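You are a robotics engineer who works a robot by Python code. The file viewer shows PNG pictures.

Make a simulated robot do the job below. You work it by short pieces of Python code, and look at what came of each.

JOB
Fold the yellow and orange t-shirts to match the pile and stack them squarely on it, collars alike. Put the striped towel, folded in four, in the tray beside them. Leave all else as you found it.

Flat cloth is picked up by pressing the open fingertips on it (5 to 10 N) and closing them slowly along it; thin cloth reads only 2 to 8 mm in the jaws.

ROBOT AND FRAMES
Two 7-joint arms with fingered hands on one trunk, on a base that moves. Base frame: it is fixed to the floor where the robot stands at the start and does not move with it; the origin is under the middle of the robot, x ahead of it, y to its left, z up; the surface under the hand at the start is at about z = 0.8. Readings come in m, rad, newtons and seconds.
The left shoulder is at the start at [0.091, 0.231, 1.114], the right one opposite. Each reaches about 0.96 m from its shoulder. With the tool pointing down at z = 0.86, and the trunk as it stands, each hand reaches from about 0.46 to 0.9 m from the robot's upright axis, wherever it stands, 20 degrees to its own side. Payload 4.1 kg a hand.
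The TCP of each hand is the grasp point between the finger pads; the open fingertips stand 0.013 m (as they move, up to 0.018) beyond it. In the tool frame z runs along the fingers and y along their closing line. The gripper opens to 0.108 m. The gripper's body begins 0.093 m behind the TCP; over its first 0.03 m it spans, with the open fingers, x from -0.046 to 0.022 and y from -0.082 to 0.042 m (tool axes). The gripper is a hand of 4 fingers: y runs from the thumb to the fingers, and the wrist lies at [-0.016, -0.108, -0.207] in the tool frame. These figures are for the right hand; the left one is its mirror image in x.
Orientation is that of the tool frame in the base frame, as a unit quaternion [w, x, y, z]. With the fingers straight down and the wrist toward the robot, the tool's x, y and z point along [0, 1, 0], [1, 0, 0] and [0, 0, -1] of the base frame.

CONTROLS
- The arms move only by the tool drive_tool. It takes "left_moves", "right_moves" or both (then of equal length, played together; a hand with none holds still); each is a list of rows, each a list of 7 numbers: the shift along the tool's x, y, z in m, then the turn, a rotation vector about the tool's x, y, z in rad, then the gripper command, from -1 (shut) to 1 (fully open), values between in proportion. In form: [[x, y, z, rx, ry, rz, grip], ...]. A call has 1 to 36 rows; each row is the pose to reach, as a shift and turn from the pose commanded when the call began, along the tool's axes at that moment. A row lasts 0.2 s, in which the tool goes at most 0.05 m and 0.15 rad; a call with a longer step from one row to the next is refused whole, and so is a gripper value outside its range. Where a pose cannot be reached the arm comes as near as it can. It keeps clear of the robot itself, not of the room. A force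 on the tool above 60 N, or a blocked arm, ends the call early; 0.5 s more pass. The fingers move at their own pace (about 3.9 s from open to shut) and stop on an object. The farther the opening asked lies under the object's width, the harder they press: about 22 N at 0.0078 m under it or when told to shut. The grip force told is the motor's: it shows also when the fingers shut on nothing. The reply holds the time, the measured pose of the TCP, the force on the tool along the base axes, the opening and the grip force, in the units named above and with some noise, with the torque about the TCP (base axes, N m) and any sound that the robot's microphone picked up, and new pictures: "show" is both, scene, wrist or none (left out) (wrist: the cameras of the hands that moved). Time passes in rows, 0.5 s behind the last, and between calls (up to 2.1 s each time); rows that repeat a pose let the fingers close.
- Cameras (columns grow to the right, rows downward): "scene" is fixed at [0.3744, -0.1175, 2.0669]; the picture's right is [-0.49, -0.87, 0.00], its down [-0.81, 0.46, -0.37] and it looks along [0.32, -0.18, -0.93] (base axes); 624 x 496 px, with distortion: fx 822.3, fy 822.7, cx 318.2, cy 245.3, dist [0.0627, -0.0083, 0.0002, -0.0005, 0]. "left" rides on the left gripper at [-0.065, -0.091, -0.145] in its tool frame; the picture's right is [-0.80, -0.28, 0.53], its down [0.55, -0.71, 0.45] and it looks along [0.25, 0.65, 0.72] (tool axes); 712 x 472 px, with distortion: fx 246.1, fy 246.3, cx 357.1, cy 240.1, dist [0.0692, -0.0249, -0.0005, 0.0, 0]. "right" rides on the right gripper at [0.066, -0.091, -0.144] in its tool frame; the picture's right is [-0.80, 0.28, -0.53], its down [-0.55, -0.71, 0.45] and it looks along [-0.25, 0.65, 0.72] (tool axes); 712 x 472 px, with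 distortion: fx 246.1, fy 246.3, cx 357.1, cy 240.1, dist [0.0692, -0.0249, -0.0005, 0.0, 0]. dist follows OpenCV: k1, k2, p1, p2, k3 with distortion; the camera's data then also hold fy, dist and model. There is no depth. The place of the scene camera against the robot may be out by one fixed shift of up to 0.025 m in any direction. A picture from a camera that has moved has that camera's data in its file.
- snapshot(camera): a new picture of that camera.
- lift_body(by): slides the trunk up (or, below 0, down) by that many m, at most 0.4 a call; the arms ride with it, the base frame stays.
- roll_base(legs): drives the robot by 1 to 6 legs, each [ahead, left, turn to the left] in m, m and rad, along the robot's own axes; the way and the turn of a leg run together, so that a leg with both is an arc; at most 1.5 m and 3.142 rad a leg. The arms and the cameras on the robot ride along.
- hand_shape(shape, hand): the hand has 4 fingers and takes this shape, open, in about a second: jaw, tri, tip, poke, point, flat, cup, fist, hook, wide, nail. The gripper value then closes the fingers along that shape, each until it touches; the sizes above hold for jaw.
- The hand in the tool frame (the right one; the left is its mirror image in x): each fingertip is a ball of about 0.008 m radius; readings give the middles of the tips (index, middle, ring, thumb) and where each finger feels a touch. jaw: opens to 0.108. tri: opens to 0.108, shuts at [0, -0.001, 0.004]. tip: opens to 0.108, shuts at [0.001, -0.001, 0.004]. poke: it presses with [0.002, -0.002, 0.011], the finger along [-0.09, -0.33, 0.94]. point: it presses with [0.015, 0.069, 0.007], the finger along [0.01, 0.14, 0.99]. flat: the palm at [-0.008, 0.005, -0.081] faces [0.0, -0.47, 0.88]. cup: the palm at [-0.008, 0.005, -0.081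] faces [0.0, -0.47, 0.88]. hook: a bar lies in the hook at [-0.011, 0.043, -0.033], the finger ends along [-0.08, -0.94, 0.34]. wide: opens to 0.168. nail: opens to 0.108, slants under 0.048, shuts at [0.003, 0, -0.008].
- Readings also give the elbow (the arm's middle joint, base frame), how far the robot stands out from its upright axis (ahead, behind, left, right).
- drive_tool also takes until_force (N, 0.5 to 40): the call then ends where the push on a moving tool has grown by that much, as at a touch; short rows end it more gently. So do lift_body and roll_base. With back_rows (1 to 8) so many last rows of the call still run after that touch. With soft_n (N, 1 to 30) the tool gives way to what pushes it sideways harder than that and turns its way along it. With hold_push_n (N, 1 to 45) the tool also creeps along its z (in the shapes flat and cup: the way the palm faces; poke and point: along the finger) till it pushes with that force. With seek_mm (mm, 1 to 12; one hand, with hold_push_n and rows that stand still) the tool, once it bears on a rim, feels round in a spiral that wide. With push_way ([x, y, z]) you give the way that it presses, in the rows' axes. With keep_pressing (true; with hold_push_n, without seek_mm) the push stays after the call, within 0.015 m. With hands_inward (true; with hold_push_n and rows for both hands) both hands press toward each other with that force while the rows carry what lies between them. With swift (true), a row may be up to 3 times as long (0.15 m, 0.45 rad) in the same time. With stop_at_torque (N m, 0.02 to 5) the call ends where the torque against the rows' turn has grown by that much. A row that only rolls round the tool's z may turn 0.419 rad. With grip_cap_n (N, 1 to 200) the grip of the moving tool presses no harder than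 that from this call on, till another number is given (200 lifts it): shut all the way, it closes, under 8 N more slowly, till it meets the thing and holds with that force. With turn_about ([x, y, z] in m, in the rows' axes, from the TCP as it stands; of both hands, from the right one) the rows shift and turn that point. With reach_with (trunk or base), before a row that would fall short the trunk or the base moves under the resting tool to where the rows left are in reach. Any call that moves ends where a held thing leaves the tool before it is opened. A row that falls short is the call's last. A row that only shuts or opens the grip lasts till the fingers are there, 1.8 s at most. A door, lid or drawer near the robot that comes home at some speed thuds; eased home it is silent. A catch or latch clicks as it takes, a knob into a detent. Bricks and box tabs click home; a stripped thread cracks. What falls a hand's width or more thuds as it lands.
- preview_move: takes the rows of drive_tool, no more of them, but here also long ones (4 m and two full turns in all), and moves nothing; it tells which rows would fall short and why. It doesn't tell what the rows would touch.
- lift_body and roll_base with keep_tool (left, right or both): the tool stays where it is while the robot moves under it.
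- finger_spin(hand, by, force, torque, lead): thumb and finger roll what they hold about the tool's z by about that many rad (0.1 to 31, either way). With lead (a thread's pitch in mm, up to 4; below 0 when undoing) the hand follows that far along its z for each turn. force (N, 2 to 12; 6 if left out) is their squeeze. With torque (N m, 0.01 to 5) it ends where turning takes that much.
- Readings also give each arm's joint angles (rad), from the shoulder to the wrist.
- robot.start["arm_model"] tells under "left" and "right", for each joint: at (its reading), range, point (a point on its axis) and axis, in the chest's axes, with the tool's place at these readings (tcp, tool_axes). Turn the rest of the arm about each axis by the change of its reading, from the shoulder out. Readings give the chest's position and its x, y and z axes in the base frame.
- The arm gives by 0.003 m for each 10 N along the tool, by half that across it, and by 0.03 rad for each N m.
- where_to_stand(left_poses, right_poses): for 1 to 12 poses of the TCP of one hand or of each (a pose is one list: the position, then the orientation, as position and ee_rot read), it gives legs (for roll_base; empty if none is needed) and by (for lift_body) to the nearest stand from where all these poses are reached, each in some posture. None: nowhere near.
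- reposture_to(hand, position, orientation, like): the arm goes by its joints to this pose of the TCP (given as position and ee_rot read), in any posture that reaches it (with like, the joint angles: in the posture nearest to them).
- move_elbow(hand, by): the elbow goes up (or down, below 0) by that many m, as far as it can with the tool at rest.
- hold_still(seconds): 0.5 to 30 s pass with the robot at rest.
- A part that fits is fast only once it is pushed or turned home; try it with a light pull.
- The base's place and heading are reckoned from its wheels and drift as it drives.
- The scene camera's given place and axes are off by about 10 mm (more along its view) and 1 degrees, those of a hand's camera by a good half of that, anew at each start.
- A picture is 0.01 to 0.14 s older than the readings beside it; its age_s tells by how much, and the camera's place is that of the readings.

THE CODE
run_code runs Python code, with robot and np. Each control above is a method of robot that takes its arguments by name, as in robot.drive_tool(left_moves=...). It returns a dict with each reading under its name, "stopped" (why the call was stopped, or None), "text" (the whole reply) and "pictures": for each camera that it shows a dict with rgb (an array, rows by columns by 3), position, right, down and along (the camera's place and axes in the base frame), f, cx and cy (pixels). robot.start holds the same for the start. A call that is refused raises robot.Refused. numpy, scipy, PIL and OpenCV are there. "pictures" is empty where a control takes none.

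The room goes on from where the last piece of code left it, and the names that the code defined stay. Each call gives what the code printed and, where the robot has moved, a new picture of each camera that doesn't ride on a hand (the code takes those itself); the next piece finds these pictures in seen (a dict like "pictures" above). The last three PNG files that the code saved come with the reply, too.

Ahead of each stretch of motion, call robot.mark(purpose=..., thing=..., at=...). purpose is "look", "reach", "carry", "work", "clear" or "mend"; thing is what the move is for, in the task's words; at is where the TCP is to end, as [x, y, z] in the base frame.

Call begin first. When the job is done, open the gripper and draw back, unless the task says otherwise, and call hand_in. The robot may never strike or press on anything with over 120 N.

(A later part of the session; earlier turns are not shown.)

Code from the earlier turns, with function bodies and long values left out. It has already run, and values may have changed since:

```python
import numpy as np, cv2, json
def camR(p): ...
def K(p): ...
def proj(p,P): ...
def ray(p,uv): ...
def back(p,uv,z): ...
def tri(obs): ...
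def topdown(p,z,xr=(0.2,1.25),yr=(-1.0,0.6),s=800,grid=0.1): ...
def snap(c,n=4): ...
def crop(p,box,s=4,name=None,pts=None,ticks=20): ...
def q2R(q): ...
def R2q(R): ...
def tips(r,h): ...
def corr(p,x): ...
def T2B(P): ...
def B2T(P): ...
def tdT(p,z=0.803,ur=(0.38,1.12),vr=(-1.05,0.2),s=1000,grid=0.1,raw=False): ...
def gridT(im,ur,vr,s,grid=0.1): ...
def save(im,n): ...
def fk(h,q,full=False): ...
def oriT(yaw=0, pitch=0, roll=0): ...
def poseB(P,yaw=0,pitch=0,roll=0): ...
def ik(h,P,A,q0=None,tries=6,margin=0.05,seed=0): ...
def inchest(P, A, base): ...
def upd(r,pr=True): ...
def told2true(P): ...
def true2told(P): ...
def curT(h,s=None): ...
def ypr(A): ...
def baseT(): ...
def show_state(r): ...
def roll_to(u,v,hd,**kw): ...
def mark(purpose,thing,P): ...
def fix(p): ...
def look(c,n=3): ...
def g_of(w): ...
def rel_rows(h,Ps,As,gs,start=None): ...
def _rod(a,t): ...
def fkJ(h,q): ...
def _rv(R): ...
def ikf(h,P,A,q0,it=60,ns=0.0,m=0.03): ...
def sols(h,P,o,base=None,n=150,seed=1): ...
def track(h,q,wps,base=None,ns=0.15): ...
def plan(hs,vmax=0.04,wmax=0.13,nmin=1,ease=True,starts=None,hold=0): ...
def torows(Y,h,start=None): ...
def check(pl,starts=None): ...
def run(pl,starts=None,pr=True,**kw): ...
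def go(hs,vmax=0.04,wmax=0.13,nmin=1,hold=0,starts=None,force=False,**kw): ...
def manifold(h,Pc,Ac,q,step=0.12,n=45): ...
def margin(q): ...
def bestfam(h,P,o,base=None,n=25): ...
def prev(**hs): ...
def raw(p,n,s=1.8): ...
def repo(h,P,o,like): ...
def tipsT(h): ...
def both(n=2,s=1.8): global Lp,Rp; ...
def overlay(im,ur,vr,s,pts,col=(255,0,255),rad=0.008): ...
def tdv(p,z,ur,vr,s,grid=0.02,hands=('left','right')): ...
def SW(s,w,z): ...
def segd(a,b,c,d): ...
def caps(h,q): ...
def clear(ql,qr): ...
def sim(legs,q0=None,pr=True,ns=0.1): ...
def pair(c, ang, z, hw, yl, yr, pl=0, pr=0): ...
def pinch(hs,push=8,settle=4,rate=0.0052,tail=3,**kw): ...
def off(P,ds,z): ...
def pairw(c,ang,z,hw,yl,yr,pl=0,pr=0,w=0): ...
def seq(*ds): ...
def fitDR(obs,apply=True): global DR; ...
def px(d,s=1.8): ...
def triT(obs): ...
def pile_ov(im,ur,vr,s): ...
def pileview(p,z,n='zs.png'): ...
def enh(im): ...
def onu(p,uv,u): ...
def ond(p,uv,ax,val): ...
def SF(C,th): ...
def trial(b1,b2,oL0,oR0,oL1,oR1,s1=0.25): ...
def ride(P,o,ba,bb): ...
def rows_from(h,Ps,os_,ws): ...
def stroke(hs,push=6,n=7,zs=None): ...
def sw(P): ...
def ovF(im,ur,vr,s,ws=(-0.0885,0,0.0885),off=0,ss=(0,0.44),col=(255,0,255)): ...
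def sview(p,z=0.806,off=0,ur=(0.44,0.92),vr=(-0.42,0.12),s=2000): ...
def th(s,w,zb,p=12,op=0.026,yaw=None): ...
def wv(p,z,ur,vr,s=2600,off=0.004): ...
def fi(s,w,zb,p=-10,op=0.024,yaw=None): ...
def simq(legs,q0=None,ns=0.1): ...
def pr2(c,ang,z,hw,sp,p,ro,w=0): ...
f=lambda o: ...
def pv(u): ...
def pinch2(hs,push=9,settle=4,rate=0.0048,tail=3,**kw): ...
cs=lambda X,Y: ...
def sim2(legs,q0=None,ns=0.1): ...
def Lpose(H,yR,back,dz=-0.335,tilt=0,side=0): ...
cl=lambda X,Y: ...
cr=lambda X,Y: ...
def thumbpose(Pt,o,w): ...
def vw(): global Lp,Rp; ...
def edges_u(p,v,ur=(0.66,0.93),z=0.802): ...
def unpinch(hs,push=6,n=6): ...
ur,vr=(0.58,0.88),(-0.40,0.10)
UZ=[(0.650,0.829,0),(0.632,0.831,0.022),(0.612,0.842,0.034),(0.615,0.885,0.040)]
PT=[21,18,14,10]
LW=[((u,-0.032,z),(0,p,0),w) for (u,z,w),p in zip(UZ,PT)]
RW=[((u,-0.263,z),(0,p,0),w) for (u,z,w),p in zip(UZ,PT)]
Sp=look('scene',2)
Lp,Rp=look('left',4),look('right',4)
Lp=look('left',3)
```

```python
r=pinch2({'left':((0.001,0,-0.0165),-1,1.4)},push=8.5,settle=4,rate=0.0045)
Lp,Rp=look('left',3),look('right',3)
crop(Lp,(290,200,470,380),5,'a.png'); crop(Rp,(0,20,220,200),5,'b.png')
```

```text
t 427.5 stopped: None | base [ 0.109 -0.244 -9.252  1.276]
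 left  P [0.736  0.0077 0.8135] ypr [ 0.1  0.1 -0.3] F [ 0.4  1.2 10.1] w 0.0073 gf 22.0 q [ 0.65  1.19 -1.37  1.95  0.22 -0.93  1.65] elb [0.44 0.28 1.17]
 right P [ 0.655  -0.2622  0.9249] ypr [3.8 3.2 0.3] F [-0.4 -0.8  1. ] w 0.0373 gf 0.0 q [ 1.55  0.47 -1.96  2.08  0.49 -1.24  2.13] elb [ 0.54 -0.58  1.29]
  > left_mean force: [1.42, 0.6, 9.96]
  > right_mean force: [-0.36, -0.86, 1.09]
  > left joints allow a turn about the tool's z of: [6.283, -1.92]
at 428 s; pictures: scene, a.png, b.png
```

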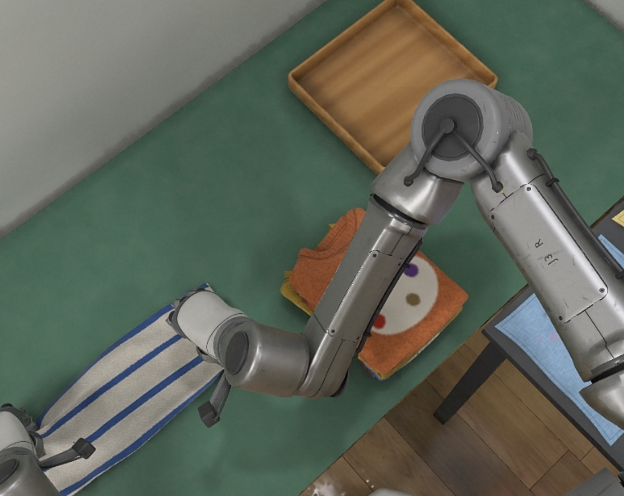

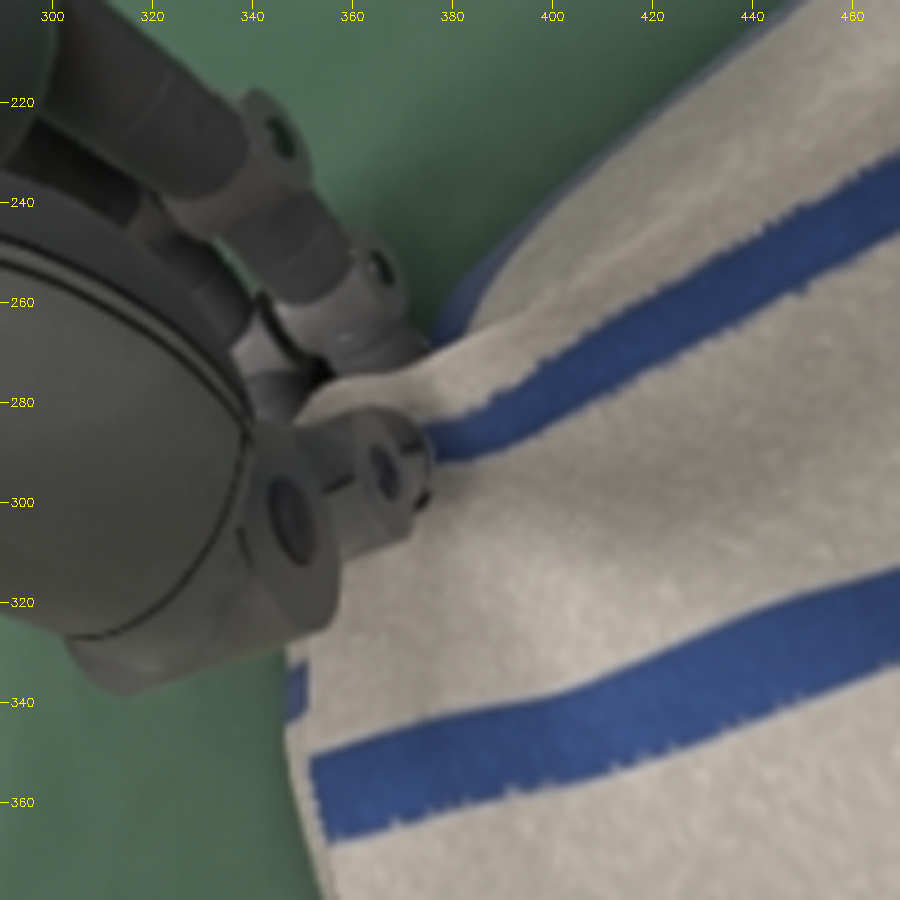

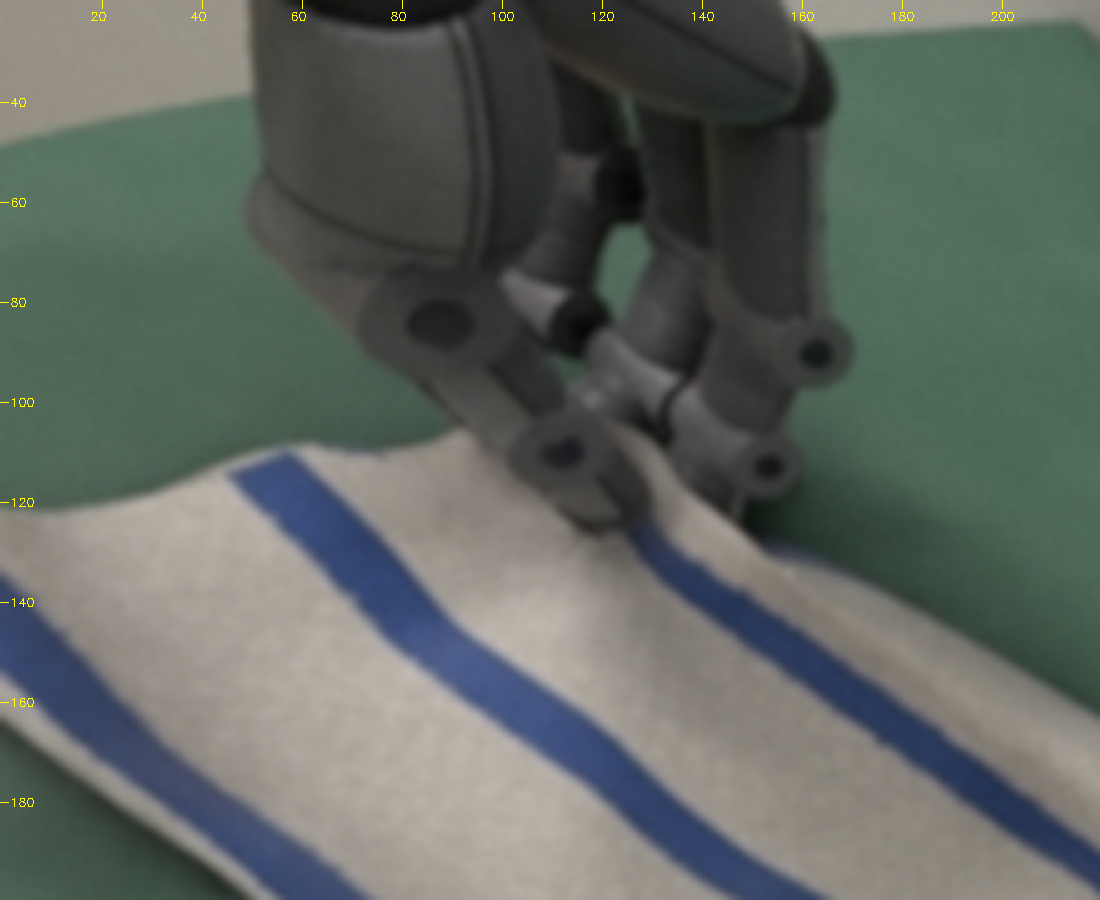

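```python
LW=[((0.725,0.007,0.834),(0,0,0),0),((0.69,0.002,0.862),(0,-3,0),0),((0.648,-0.006,0.878),(0,-4,0),0),((0.618,-0.012,0.876),(0,-4,0),0)]
mark('mend','striped towel',LW[-1][0])
r=go({'left':LW},vmax=0.016,hold=1)
both(2)
Sp=look('scene',2); ur,vr=(0.56,0.84),(-0.40,0.10); save(tdT(Sp,0.804,ur,vr,2400,0.02),'a.png')
```

```text
preview 12 rows: ['every row is in reach']
t 430.4 stopped: None | base [ 0.109 -0.244 -9.252  1.276]
 left  P [ 0.6174 -0.0119  0.8734] ypr [-0.  -4.5  0.2] F [-0.4  0.5 -0.2] w 0.0046 gf 22.1 q [ 0.62  1.34 -1.4   2.38  0.23 -1.19  1.72] elb [0.41 0.31 1.2 ]
 right P [ 0.6555 -0.2622  0.9246] ypr [3.8 3.1 0.3] F [-1.3 -0.8  1.5] w 0.0373 gf 0.0 q [ 1.55  0.47 -1.96  2.08  0.48 -1.24  2.13] elb [ 0.54 -0.58  1.29]
  > left joints allow a turn about the tool's z of: [1.222, -1.396]
at 430 s; pictures: scene, zl.png, zr.png, a.png
```

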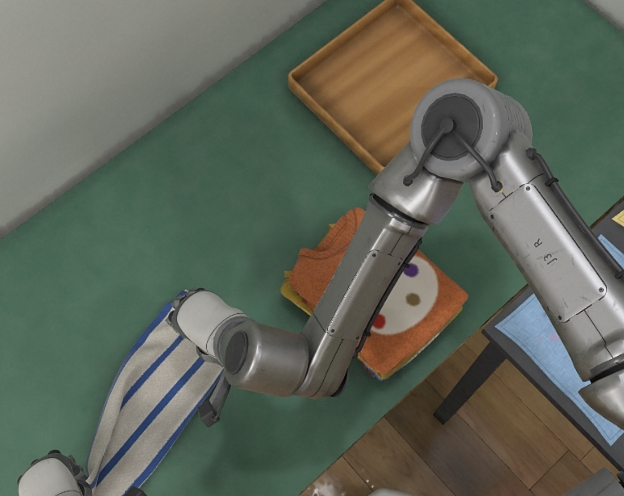

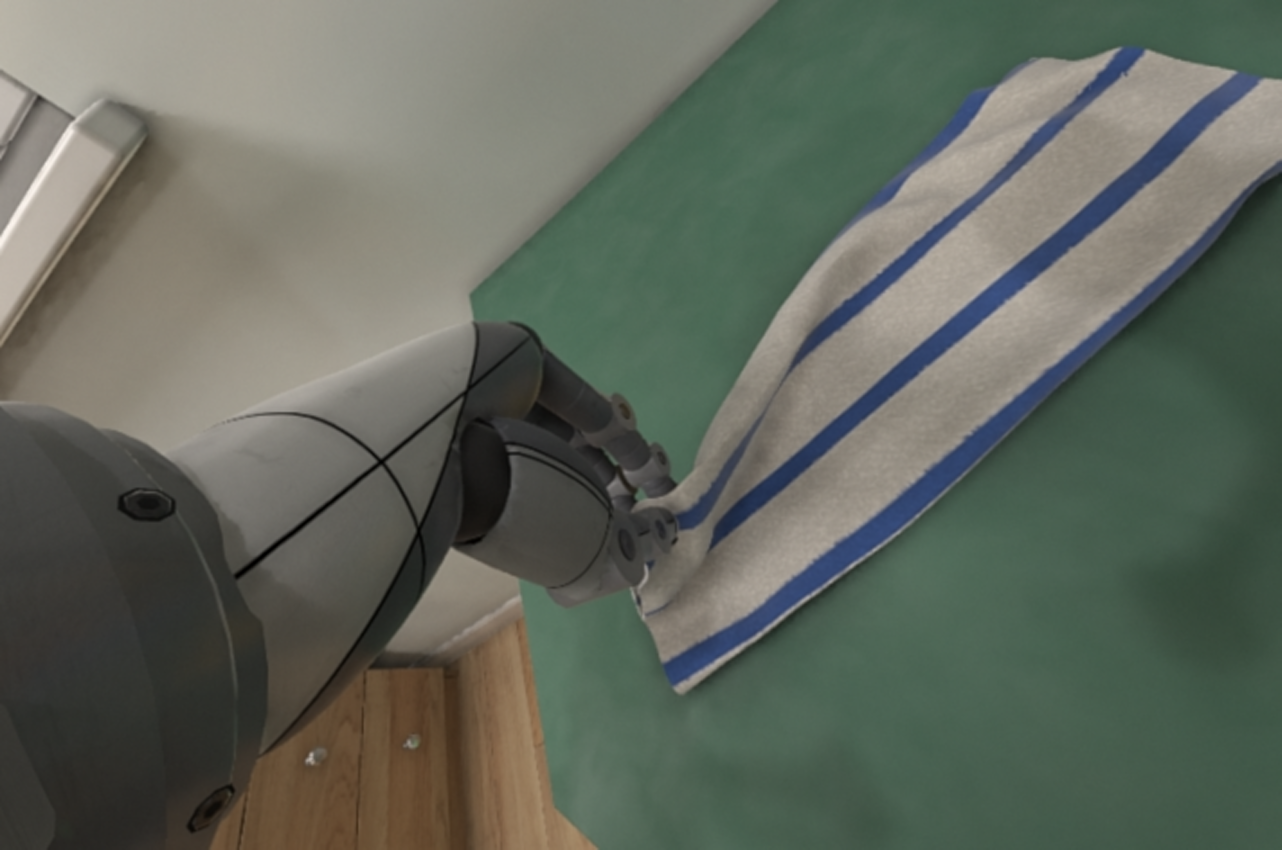

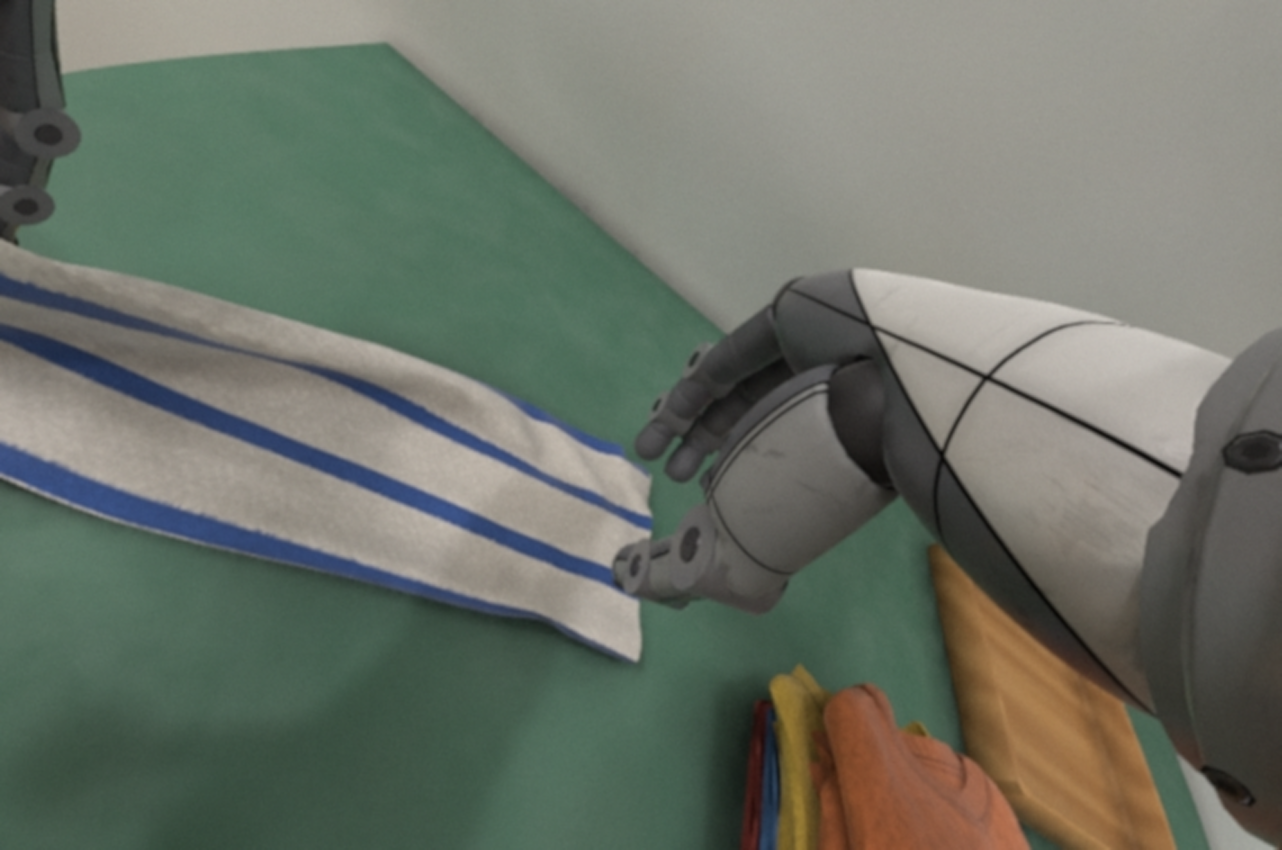

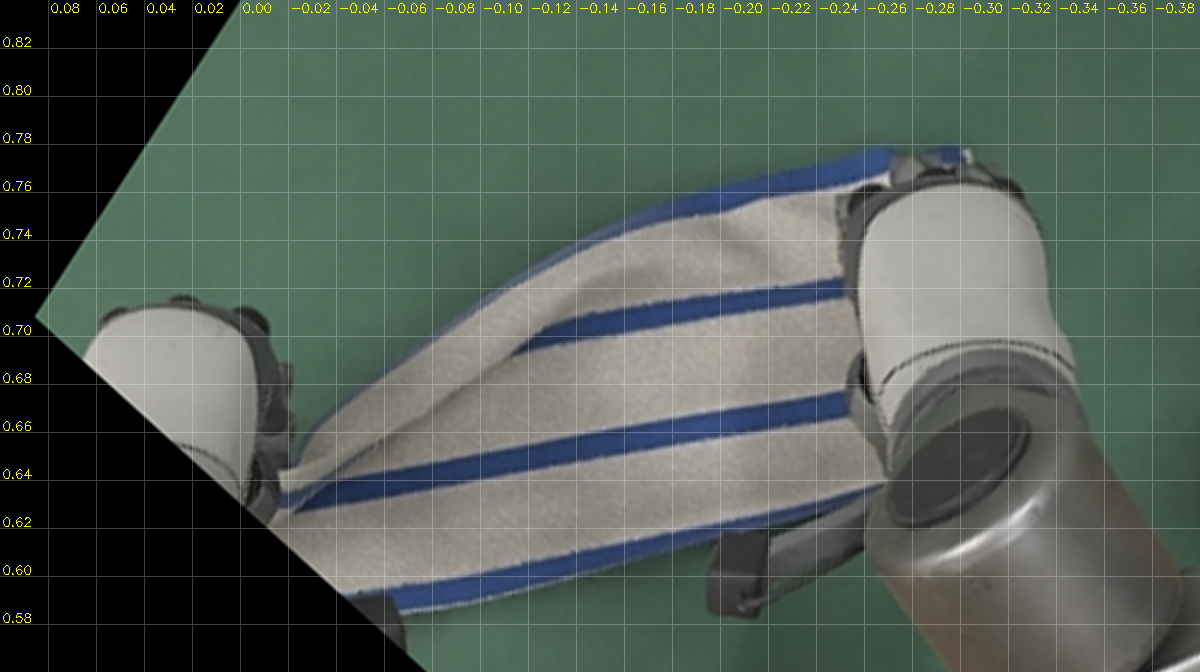

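```python
Lp=look('left',5); Sp=look('scene',5)
im=crop(Lp,(310,240,430,390),7); save(np.clip((im/255.)**0.75*255,0,255).astype(np.uint8),'a.png'); crop(Sp,(20,380,180,496),7,'b.png')
```

```text
at 430 s; pictures: a.png, b.png
```

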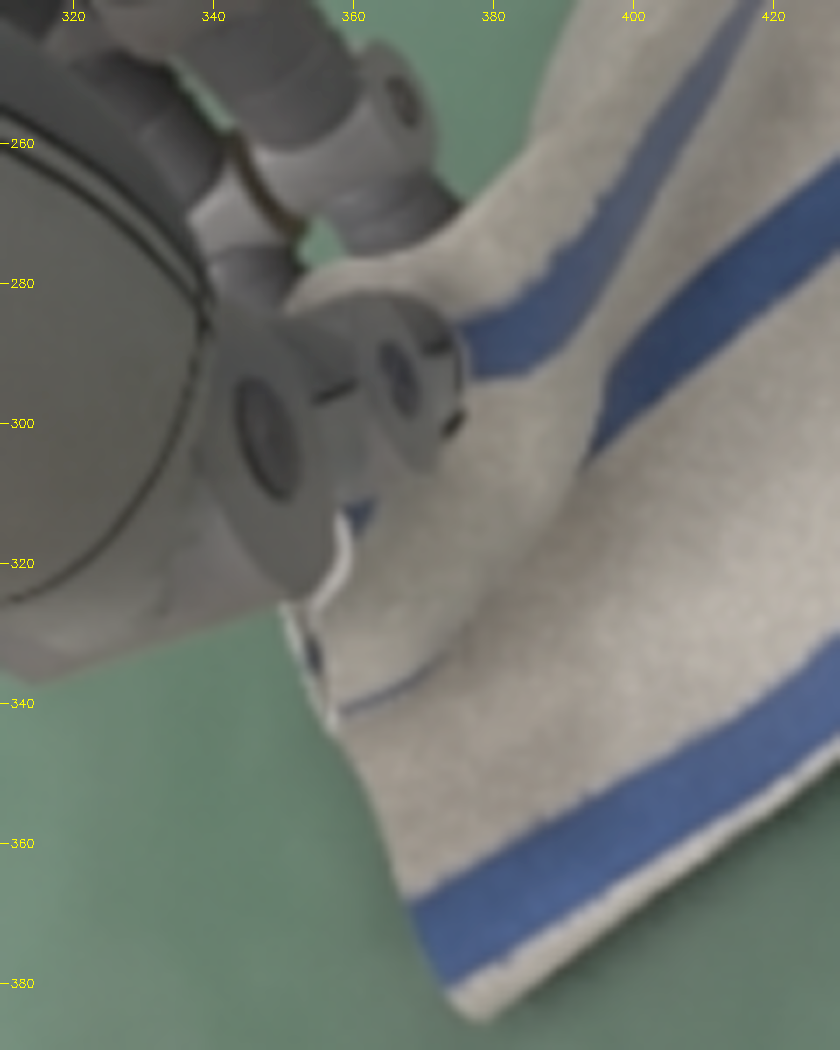

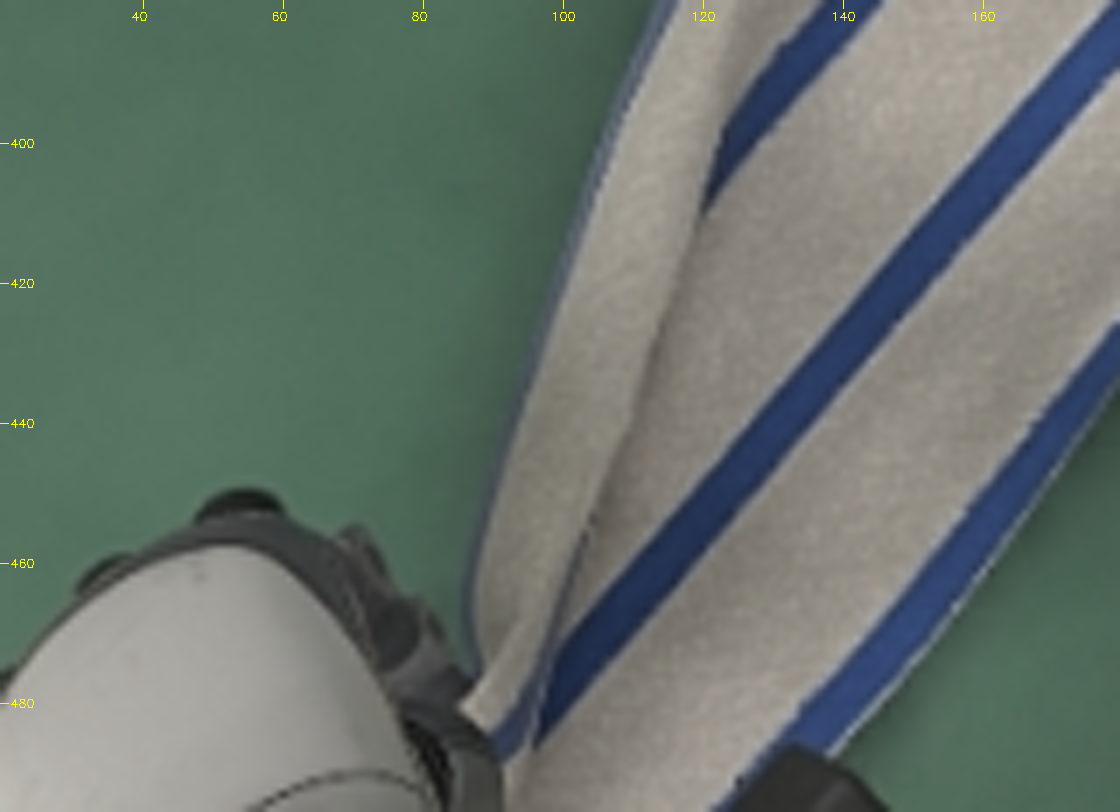

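```python
LW=[((0.655,-0.004,0.858),(0,-3,0),0),((0.71,0.008,0.835),(0,-2,0),0),((0.765,0.012,0.823),(-3,-1,0),0),((0.785,0.011,0.8165),(-5,-0.5,0),0)]
mark('mend','striped towel',LW[-1][0])
r=go({'left':LW},vmax=0.022,pr=False)
r=unpinch({'left':(0.046,-1)},push=5,n=7)
P=curT('left')[0]
r=go({'left':[(P+[0.004,0,0.02],(-8,-1,0),0.048),(P+[0.008,-0.015,0.06],(-50,0,0),0.05),(P+[0.008,-0.03,0.055],(-95,1,0),0.05)]},vmax=0.03,hold=1)
both(2)
Sp=look('scene',2); ur,vr=(0.60,0.90),(-0.40,0.10); save(tdT(Sp,0.804,ur,vr,2400,0.02),'a.png')
```

```text
preview 10 rows: ['every row is in reach']
t 435.0 stopped: None | base [ 0.109 -0.244 -9.252  1.276]
 left  P [0.8056 0.0093 0.8164] ypr [-5.  -0.5  0. ] F [-1.1  1.9  0.1] w 0.0482 gf 0.0 q [ 0.78  1.14 -1.4   1.75  0.39 -0.77  1.45] elb [0.47 0.26 1.17]
 right P [ 0.6552 -0.2621  0.9247] ypr [3.8 3.2 0.3] F [-1.6 -1.   1.3] w 0.0373 gf 0.0 q [ 1.55  0.47 -1.96  2.08  0.48 -1.24  2.13] elb [ 0.54 -0.58  1.29]
  > left joints allow a turn about the tool's z of: [2.269, -2.269]
preview 15 rows: ['every row is in reach']
t 438.5 stopped: None | base [ 0.109 -0.244 -9.137  1.277]
 left  P [ 0.814  -0.0213  0.8713] ypr [-95.2   1.3   0.3] F [-0.7  0.1  0.6] w 0.0492 gf 0.0 q [ 1.08  1.05 -1.32  1.31  2.21 -0.97 -1.36] elb [0.54 0.2  1.23]
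 right P [ 0.6557 -0.2624  0.9245] ypr [3.8 3.1 0.3] F [-0.4  0.4  2.1] w 0.0373 gf 0.1 q [ 1.56  0.47 -1.97  2.08  0.48 -1.24  2.14] elb [ 0.54 -0.58  1.29]
  > left joints allow a turn about the tool's z of: [2.094, -0.524]
at 439 s; pictures: scene, zl.png, zr.png, a.png
```

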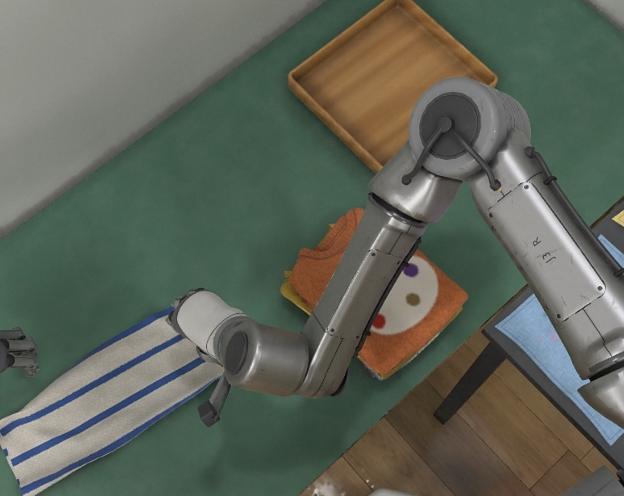

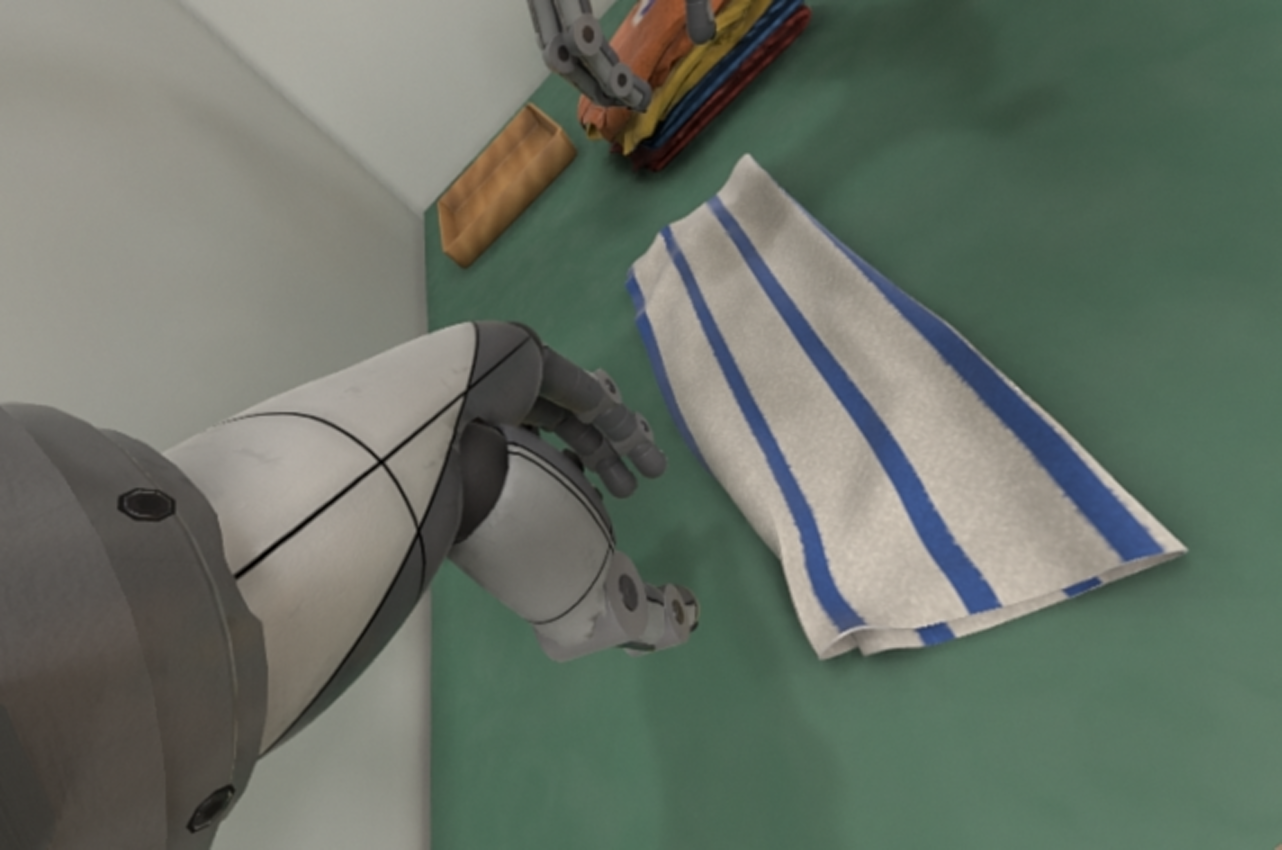

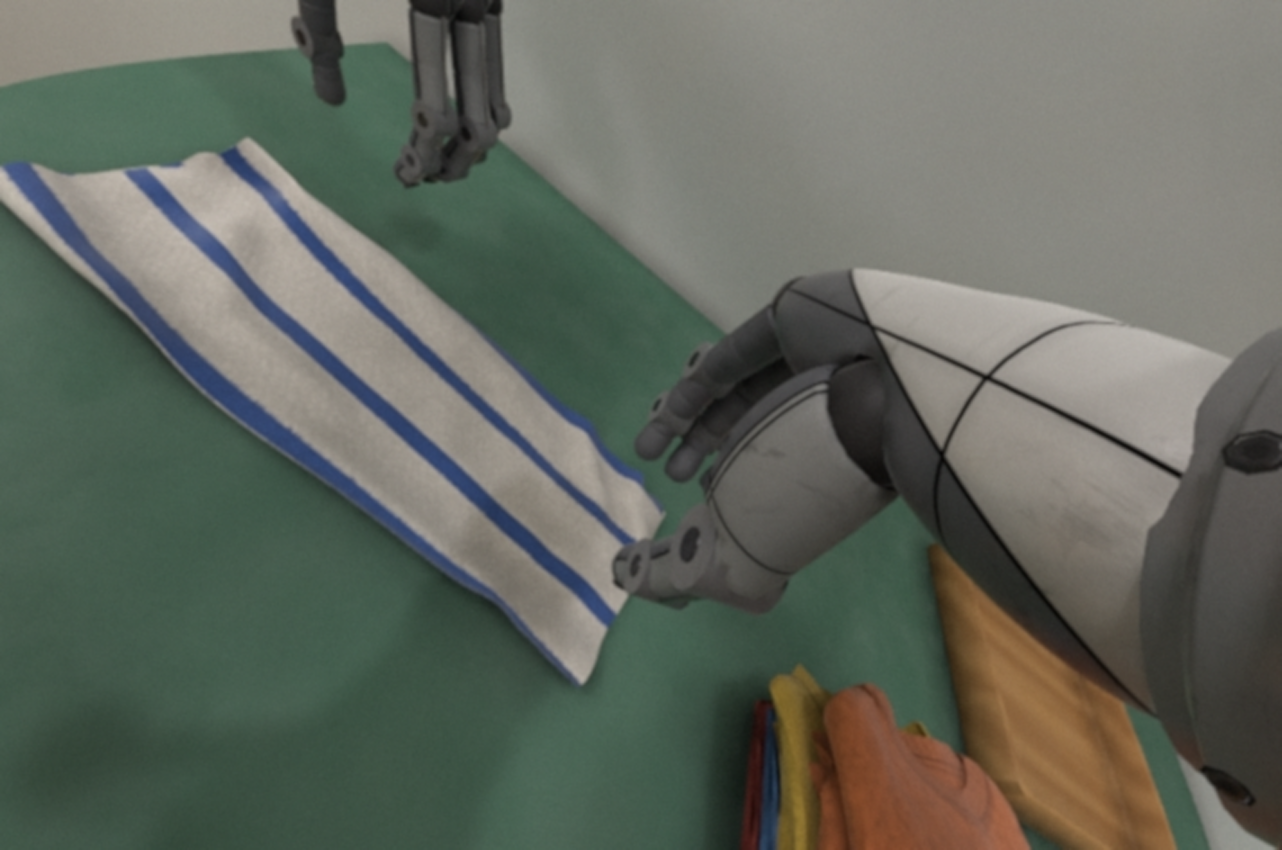

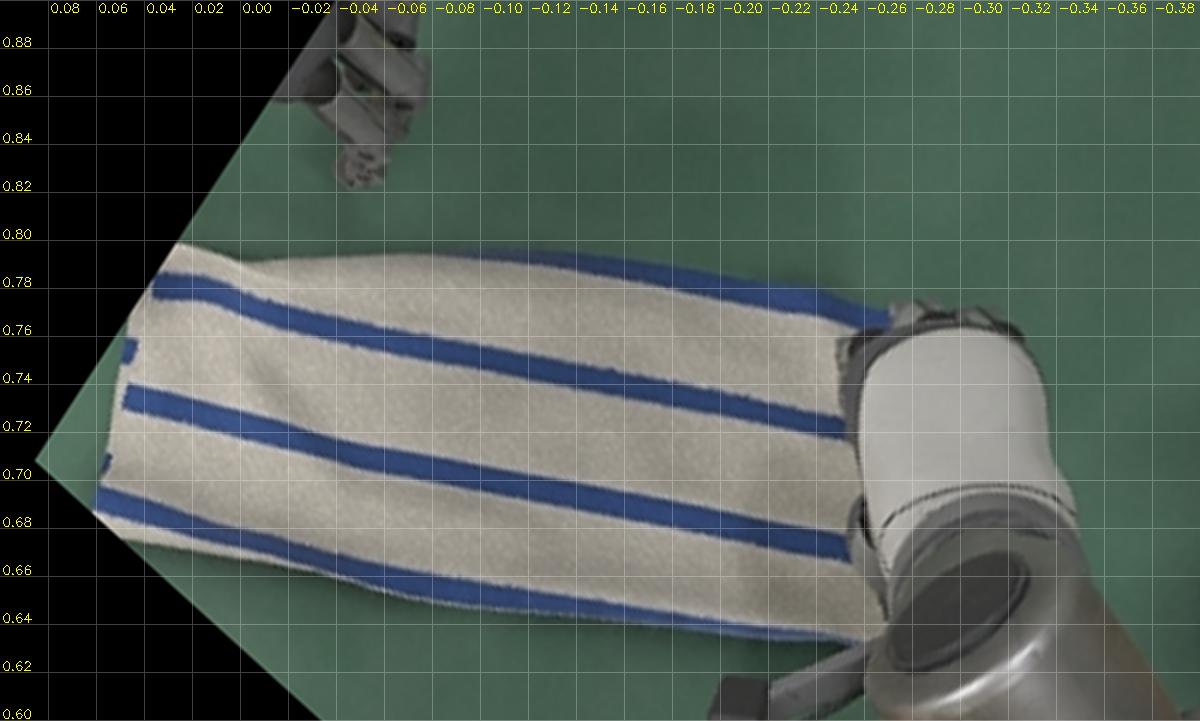

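```python
Lp=look('left',6); Rp=look('right',4)
im=crop(Lp,(400,270,670,390),4.7); save(np.clip((im/255.)**0.8*255,0,255).astype(np.uint8),'a.png')
im=crop(Lp,(420,310,540,385),10); save(np.clip((im/255.)**0.7*255,0,255).astype(np.uint8),'b.png')
save(tdv(Lp,0.805,(0.62,0.86),(-0.36,0.09),2700,0.02,('left',)),'c.png')
```

```text
at 439 s; pictures: a.png, b.png, c.png
```

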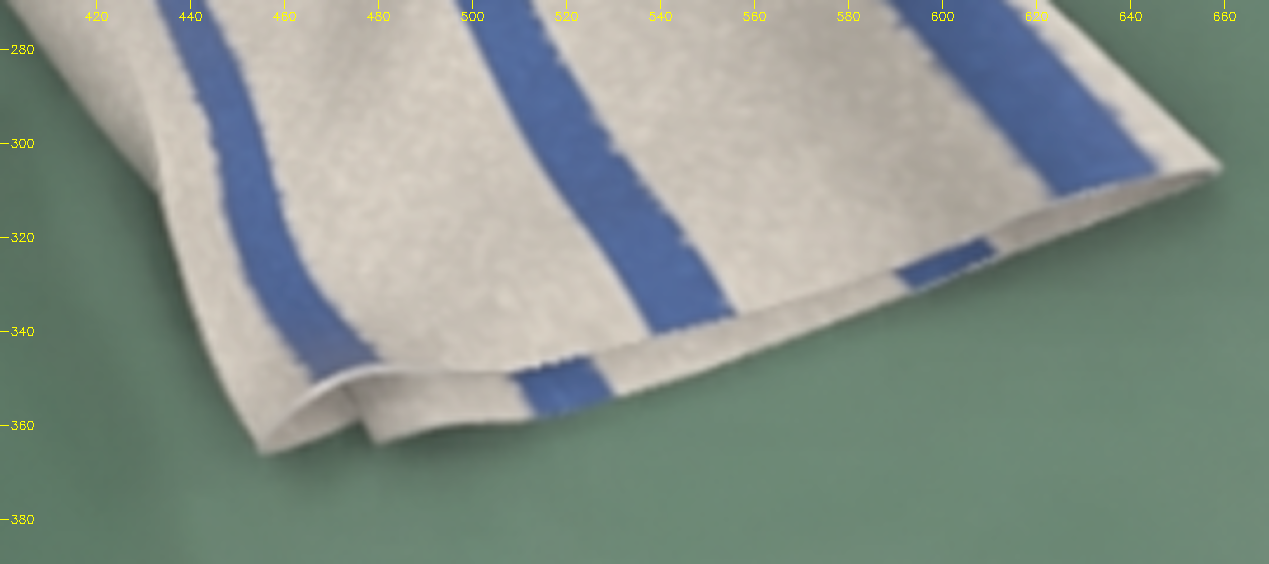

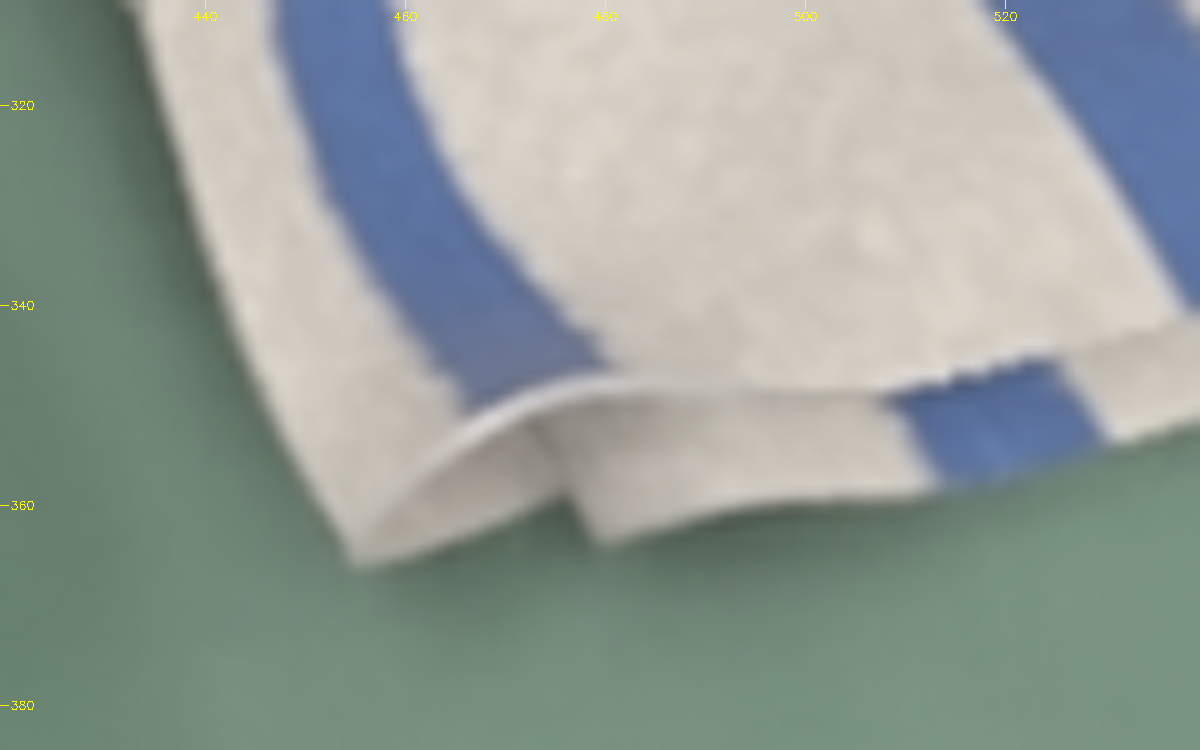

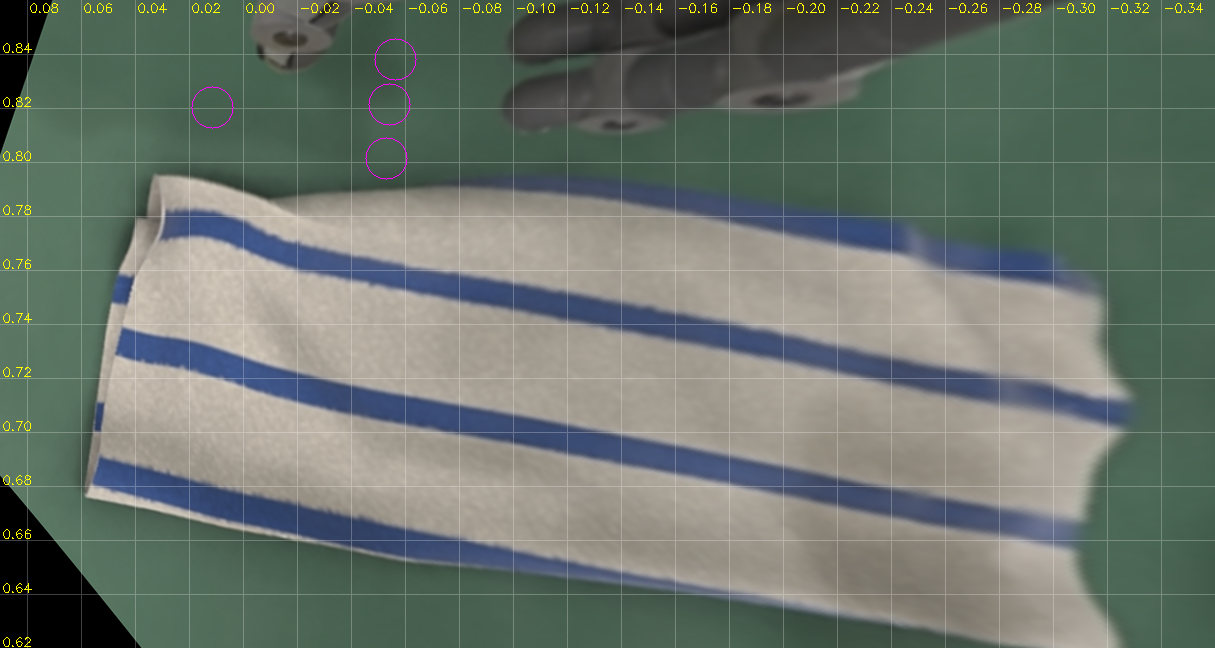

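```python
RW=[((0.69,-0.275,0.895),(45,1,0),0.048),((0.715,-0.283,0.850),(78,1,0),0.055)]
LW=[((0.80,0.02,0.91),(-80,1,-10),0.05),((0.78,0.06,0.95),(-55,0,-30),0.05)]
mark('mend','striped towel',(0.715,-0.283,0.816))
r=go({'left':LW,'right':RW},vmax=0.03,hold=1)
both(3)
save(tdv(Rp,0.805,(0.60,0.82),(-0.38,-0.16),4500,0.02,('right',)),'a.png')
```

```text
preview 13 rows: ['every row is in reach']
t 441.5 stopped: None | base [ 0.109 -0.244 -9.252  1.277]
 left  P [0.7799 0.0602 0.9504] ypr [-55.2  -0.4 -29.9] F [-1.2  2.2 -1.4] w 0.0492 gf 0.0 q [ 1.09  1.26 -1.34  1.26  2.52 -1.07 -0.78] elb [0.5  0.26 1.27]
 right P [ 0.7146 -0.2827  0.8501] ypr [78.3  0.9 -0.1] F [-0.4 -0.3  1.6] w 0.0538 gf 0.1 q [ 1.56  0.45 -2.24  1.44  0.28  0.22  1.23] elb [ 0.54 -0.58  1.28]
  > left joints allow a turn about the tool's z of: [0.698, -3.316]
  > right joints allow a turn about the tool's z of: [3.142, -1.396]
at 442 s; pictures: scene, zl.png, zr.png, a.png
```

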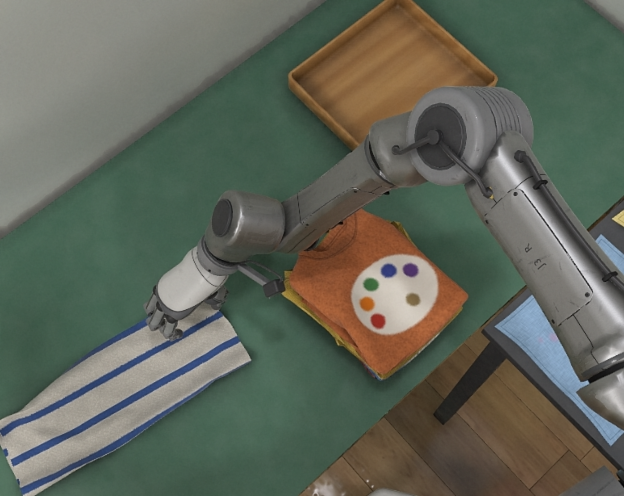

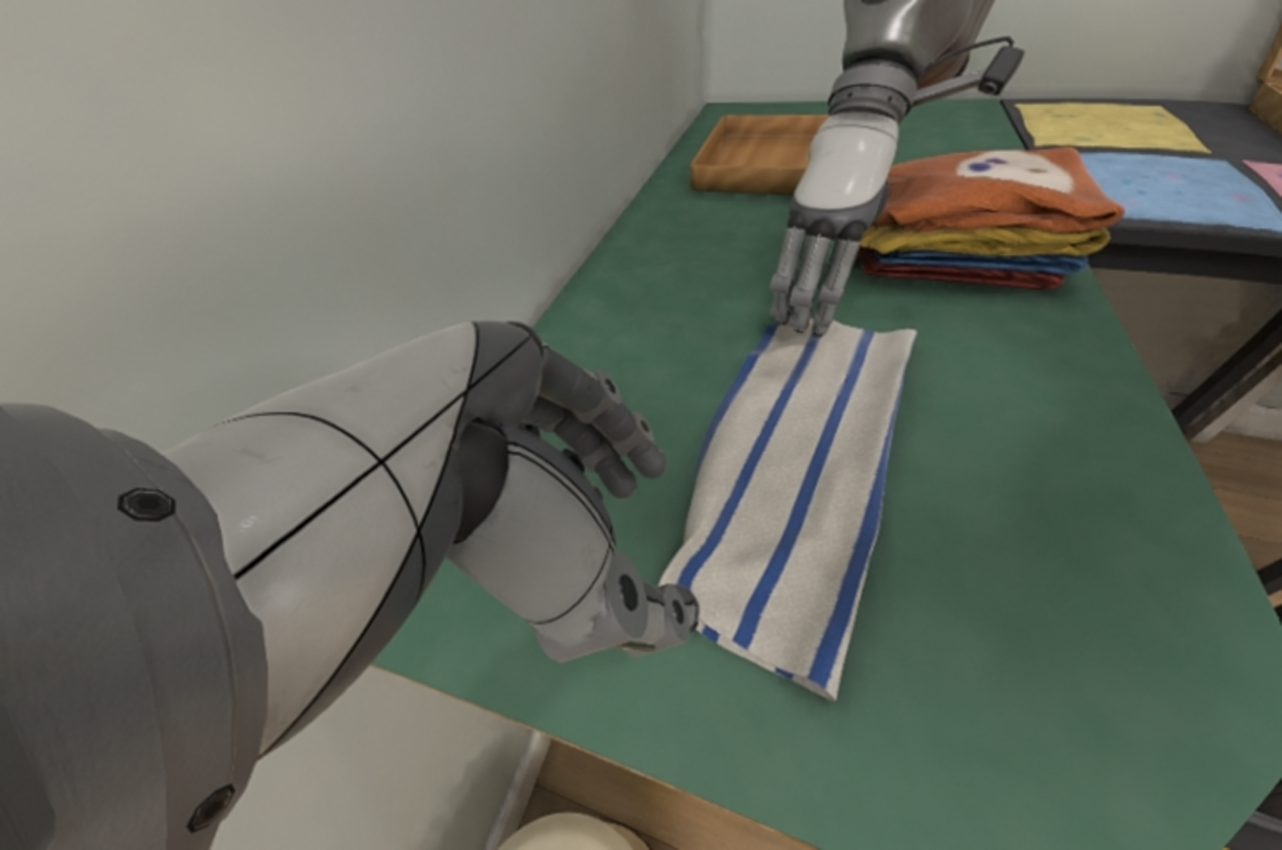

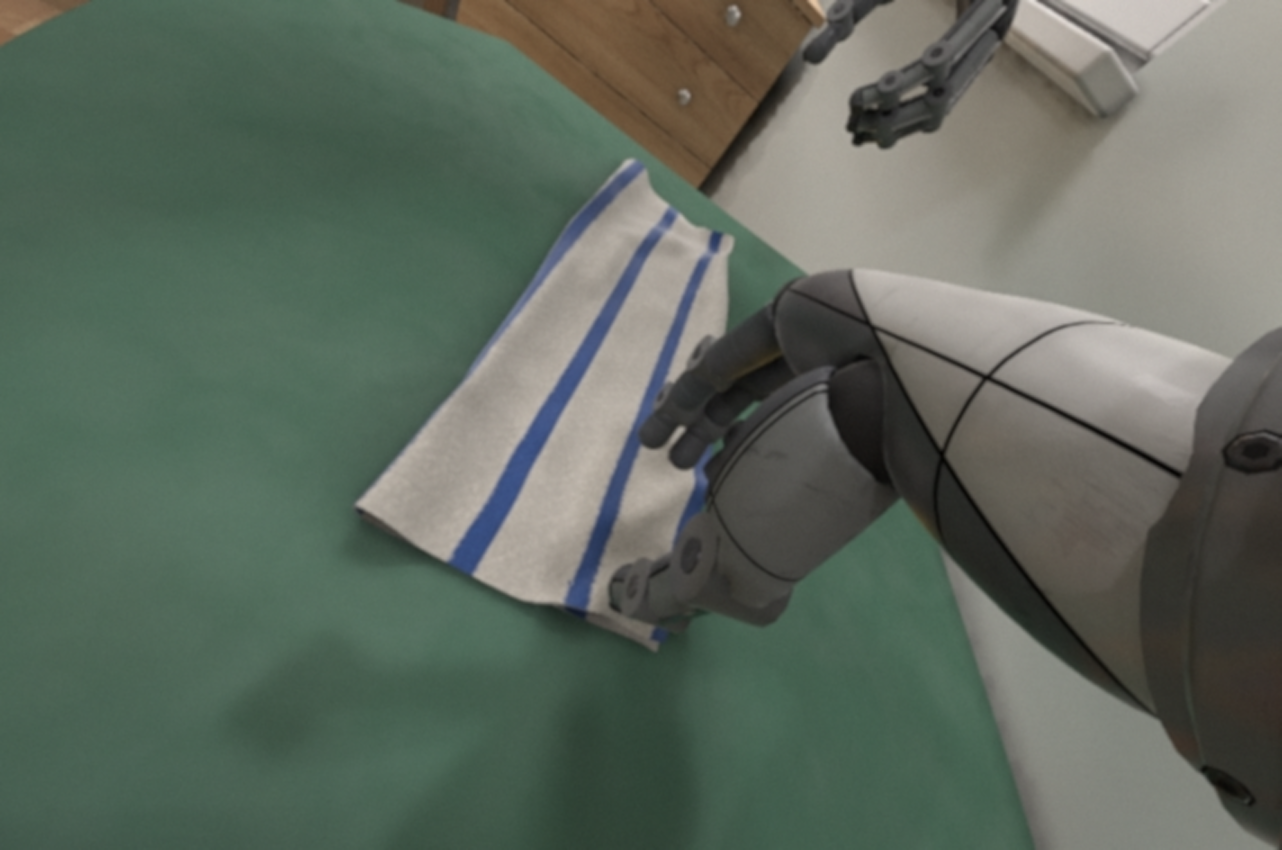

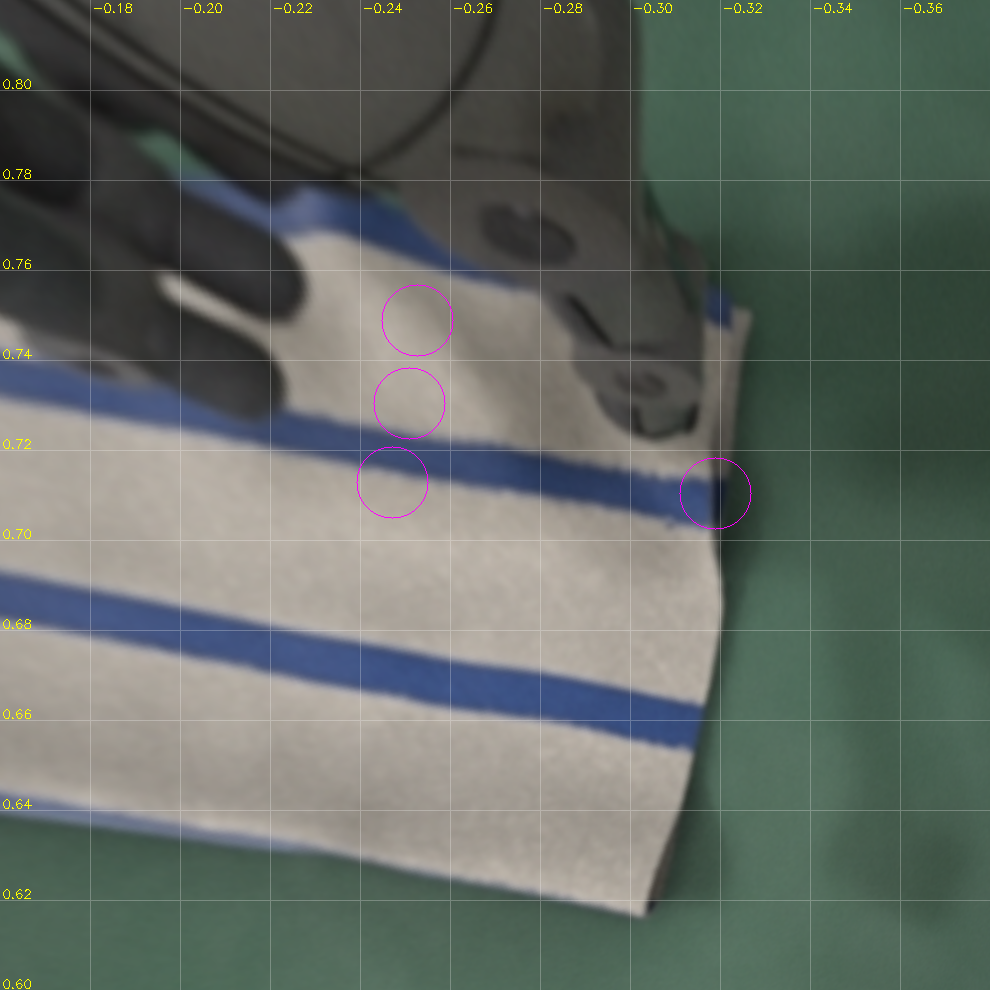

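```python
r=pinch2({'right':((0.006,0.012,-0.035),1,0.4)},push=9.5,settle=4,rate=0.0048)
Lp,Rp=look('left',3),look('right',3)
crop(Rp,(250,190,460,390),5,'a.png'); crop(Lp,(400,120,520,230),7,'b.png')
```

```text
t 446.8 stopped: None | base [ 0.109 -0.244 -9.252  1.277]
 left  P [0.7797 0.0603 0.9506] ypr [-55.2  -0.4 -29.8] F [-2.2  2.  -0.5] w 0.0492 gf 0.0 q [ 1.09  1.26 -1.34  1.26  2.52 -1.07 -0.78] elb [0.5  0.26 1.27]
 right P [ 0.7264 -0.2452  0.8124] ypr [78.3  1.4 -0.2] F [ 0.7 -2.8  9.8] w 0.0102 gf 21.6 q [ 1.49  0.32 -2.24  1.28  0.31  0.25  1.22] elb [ 0.54 -0.54  1.24]
  > left_mean force: [-2.14, 1.95, -0.47]
  > right_mean force: [0.9, -3.43, 10.52]
  > right joints allow a turn about the tool's z of: [3.142, -0.873]
at 447 s; pictures: scene, a.png, b.png
```

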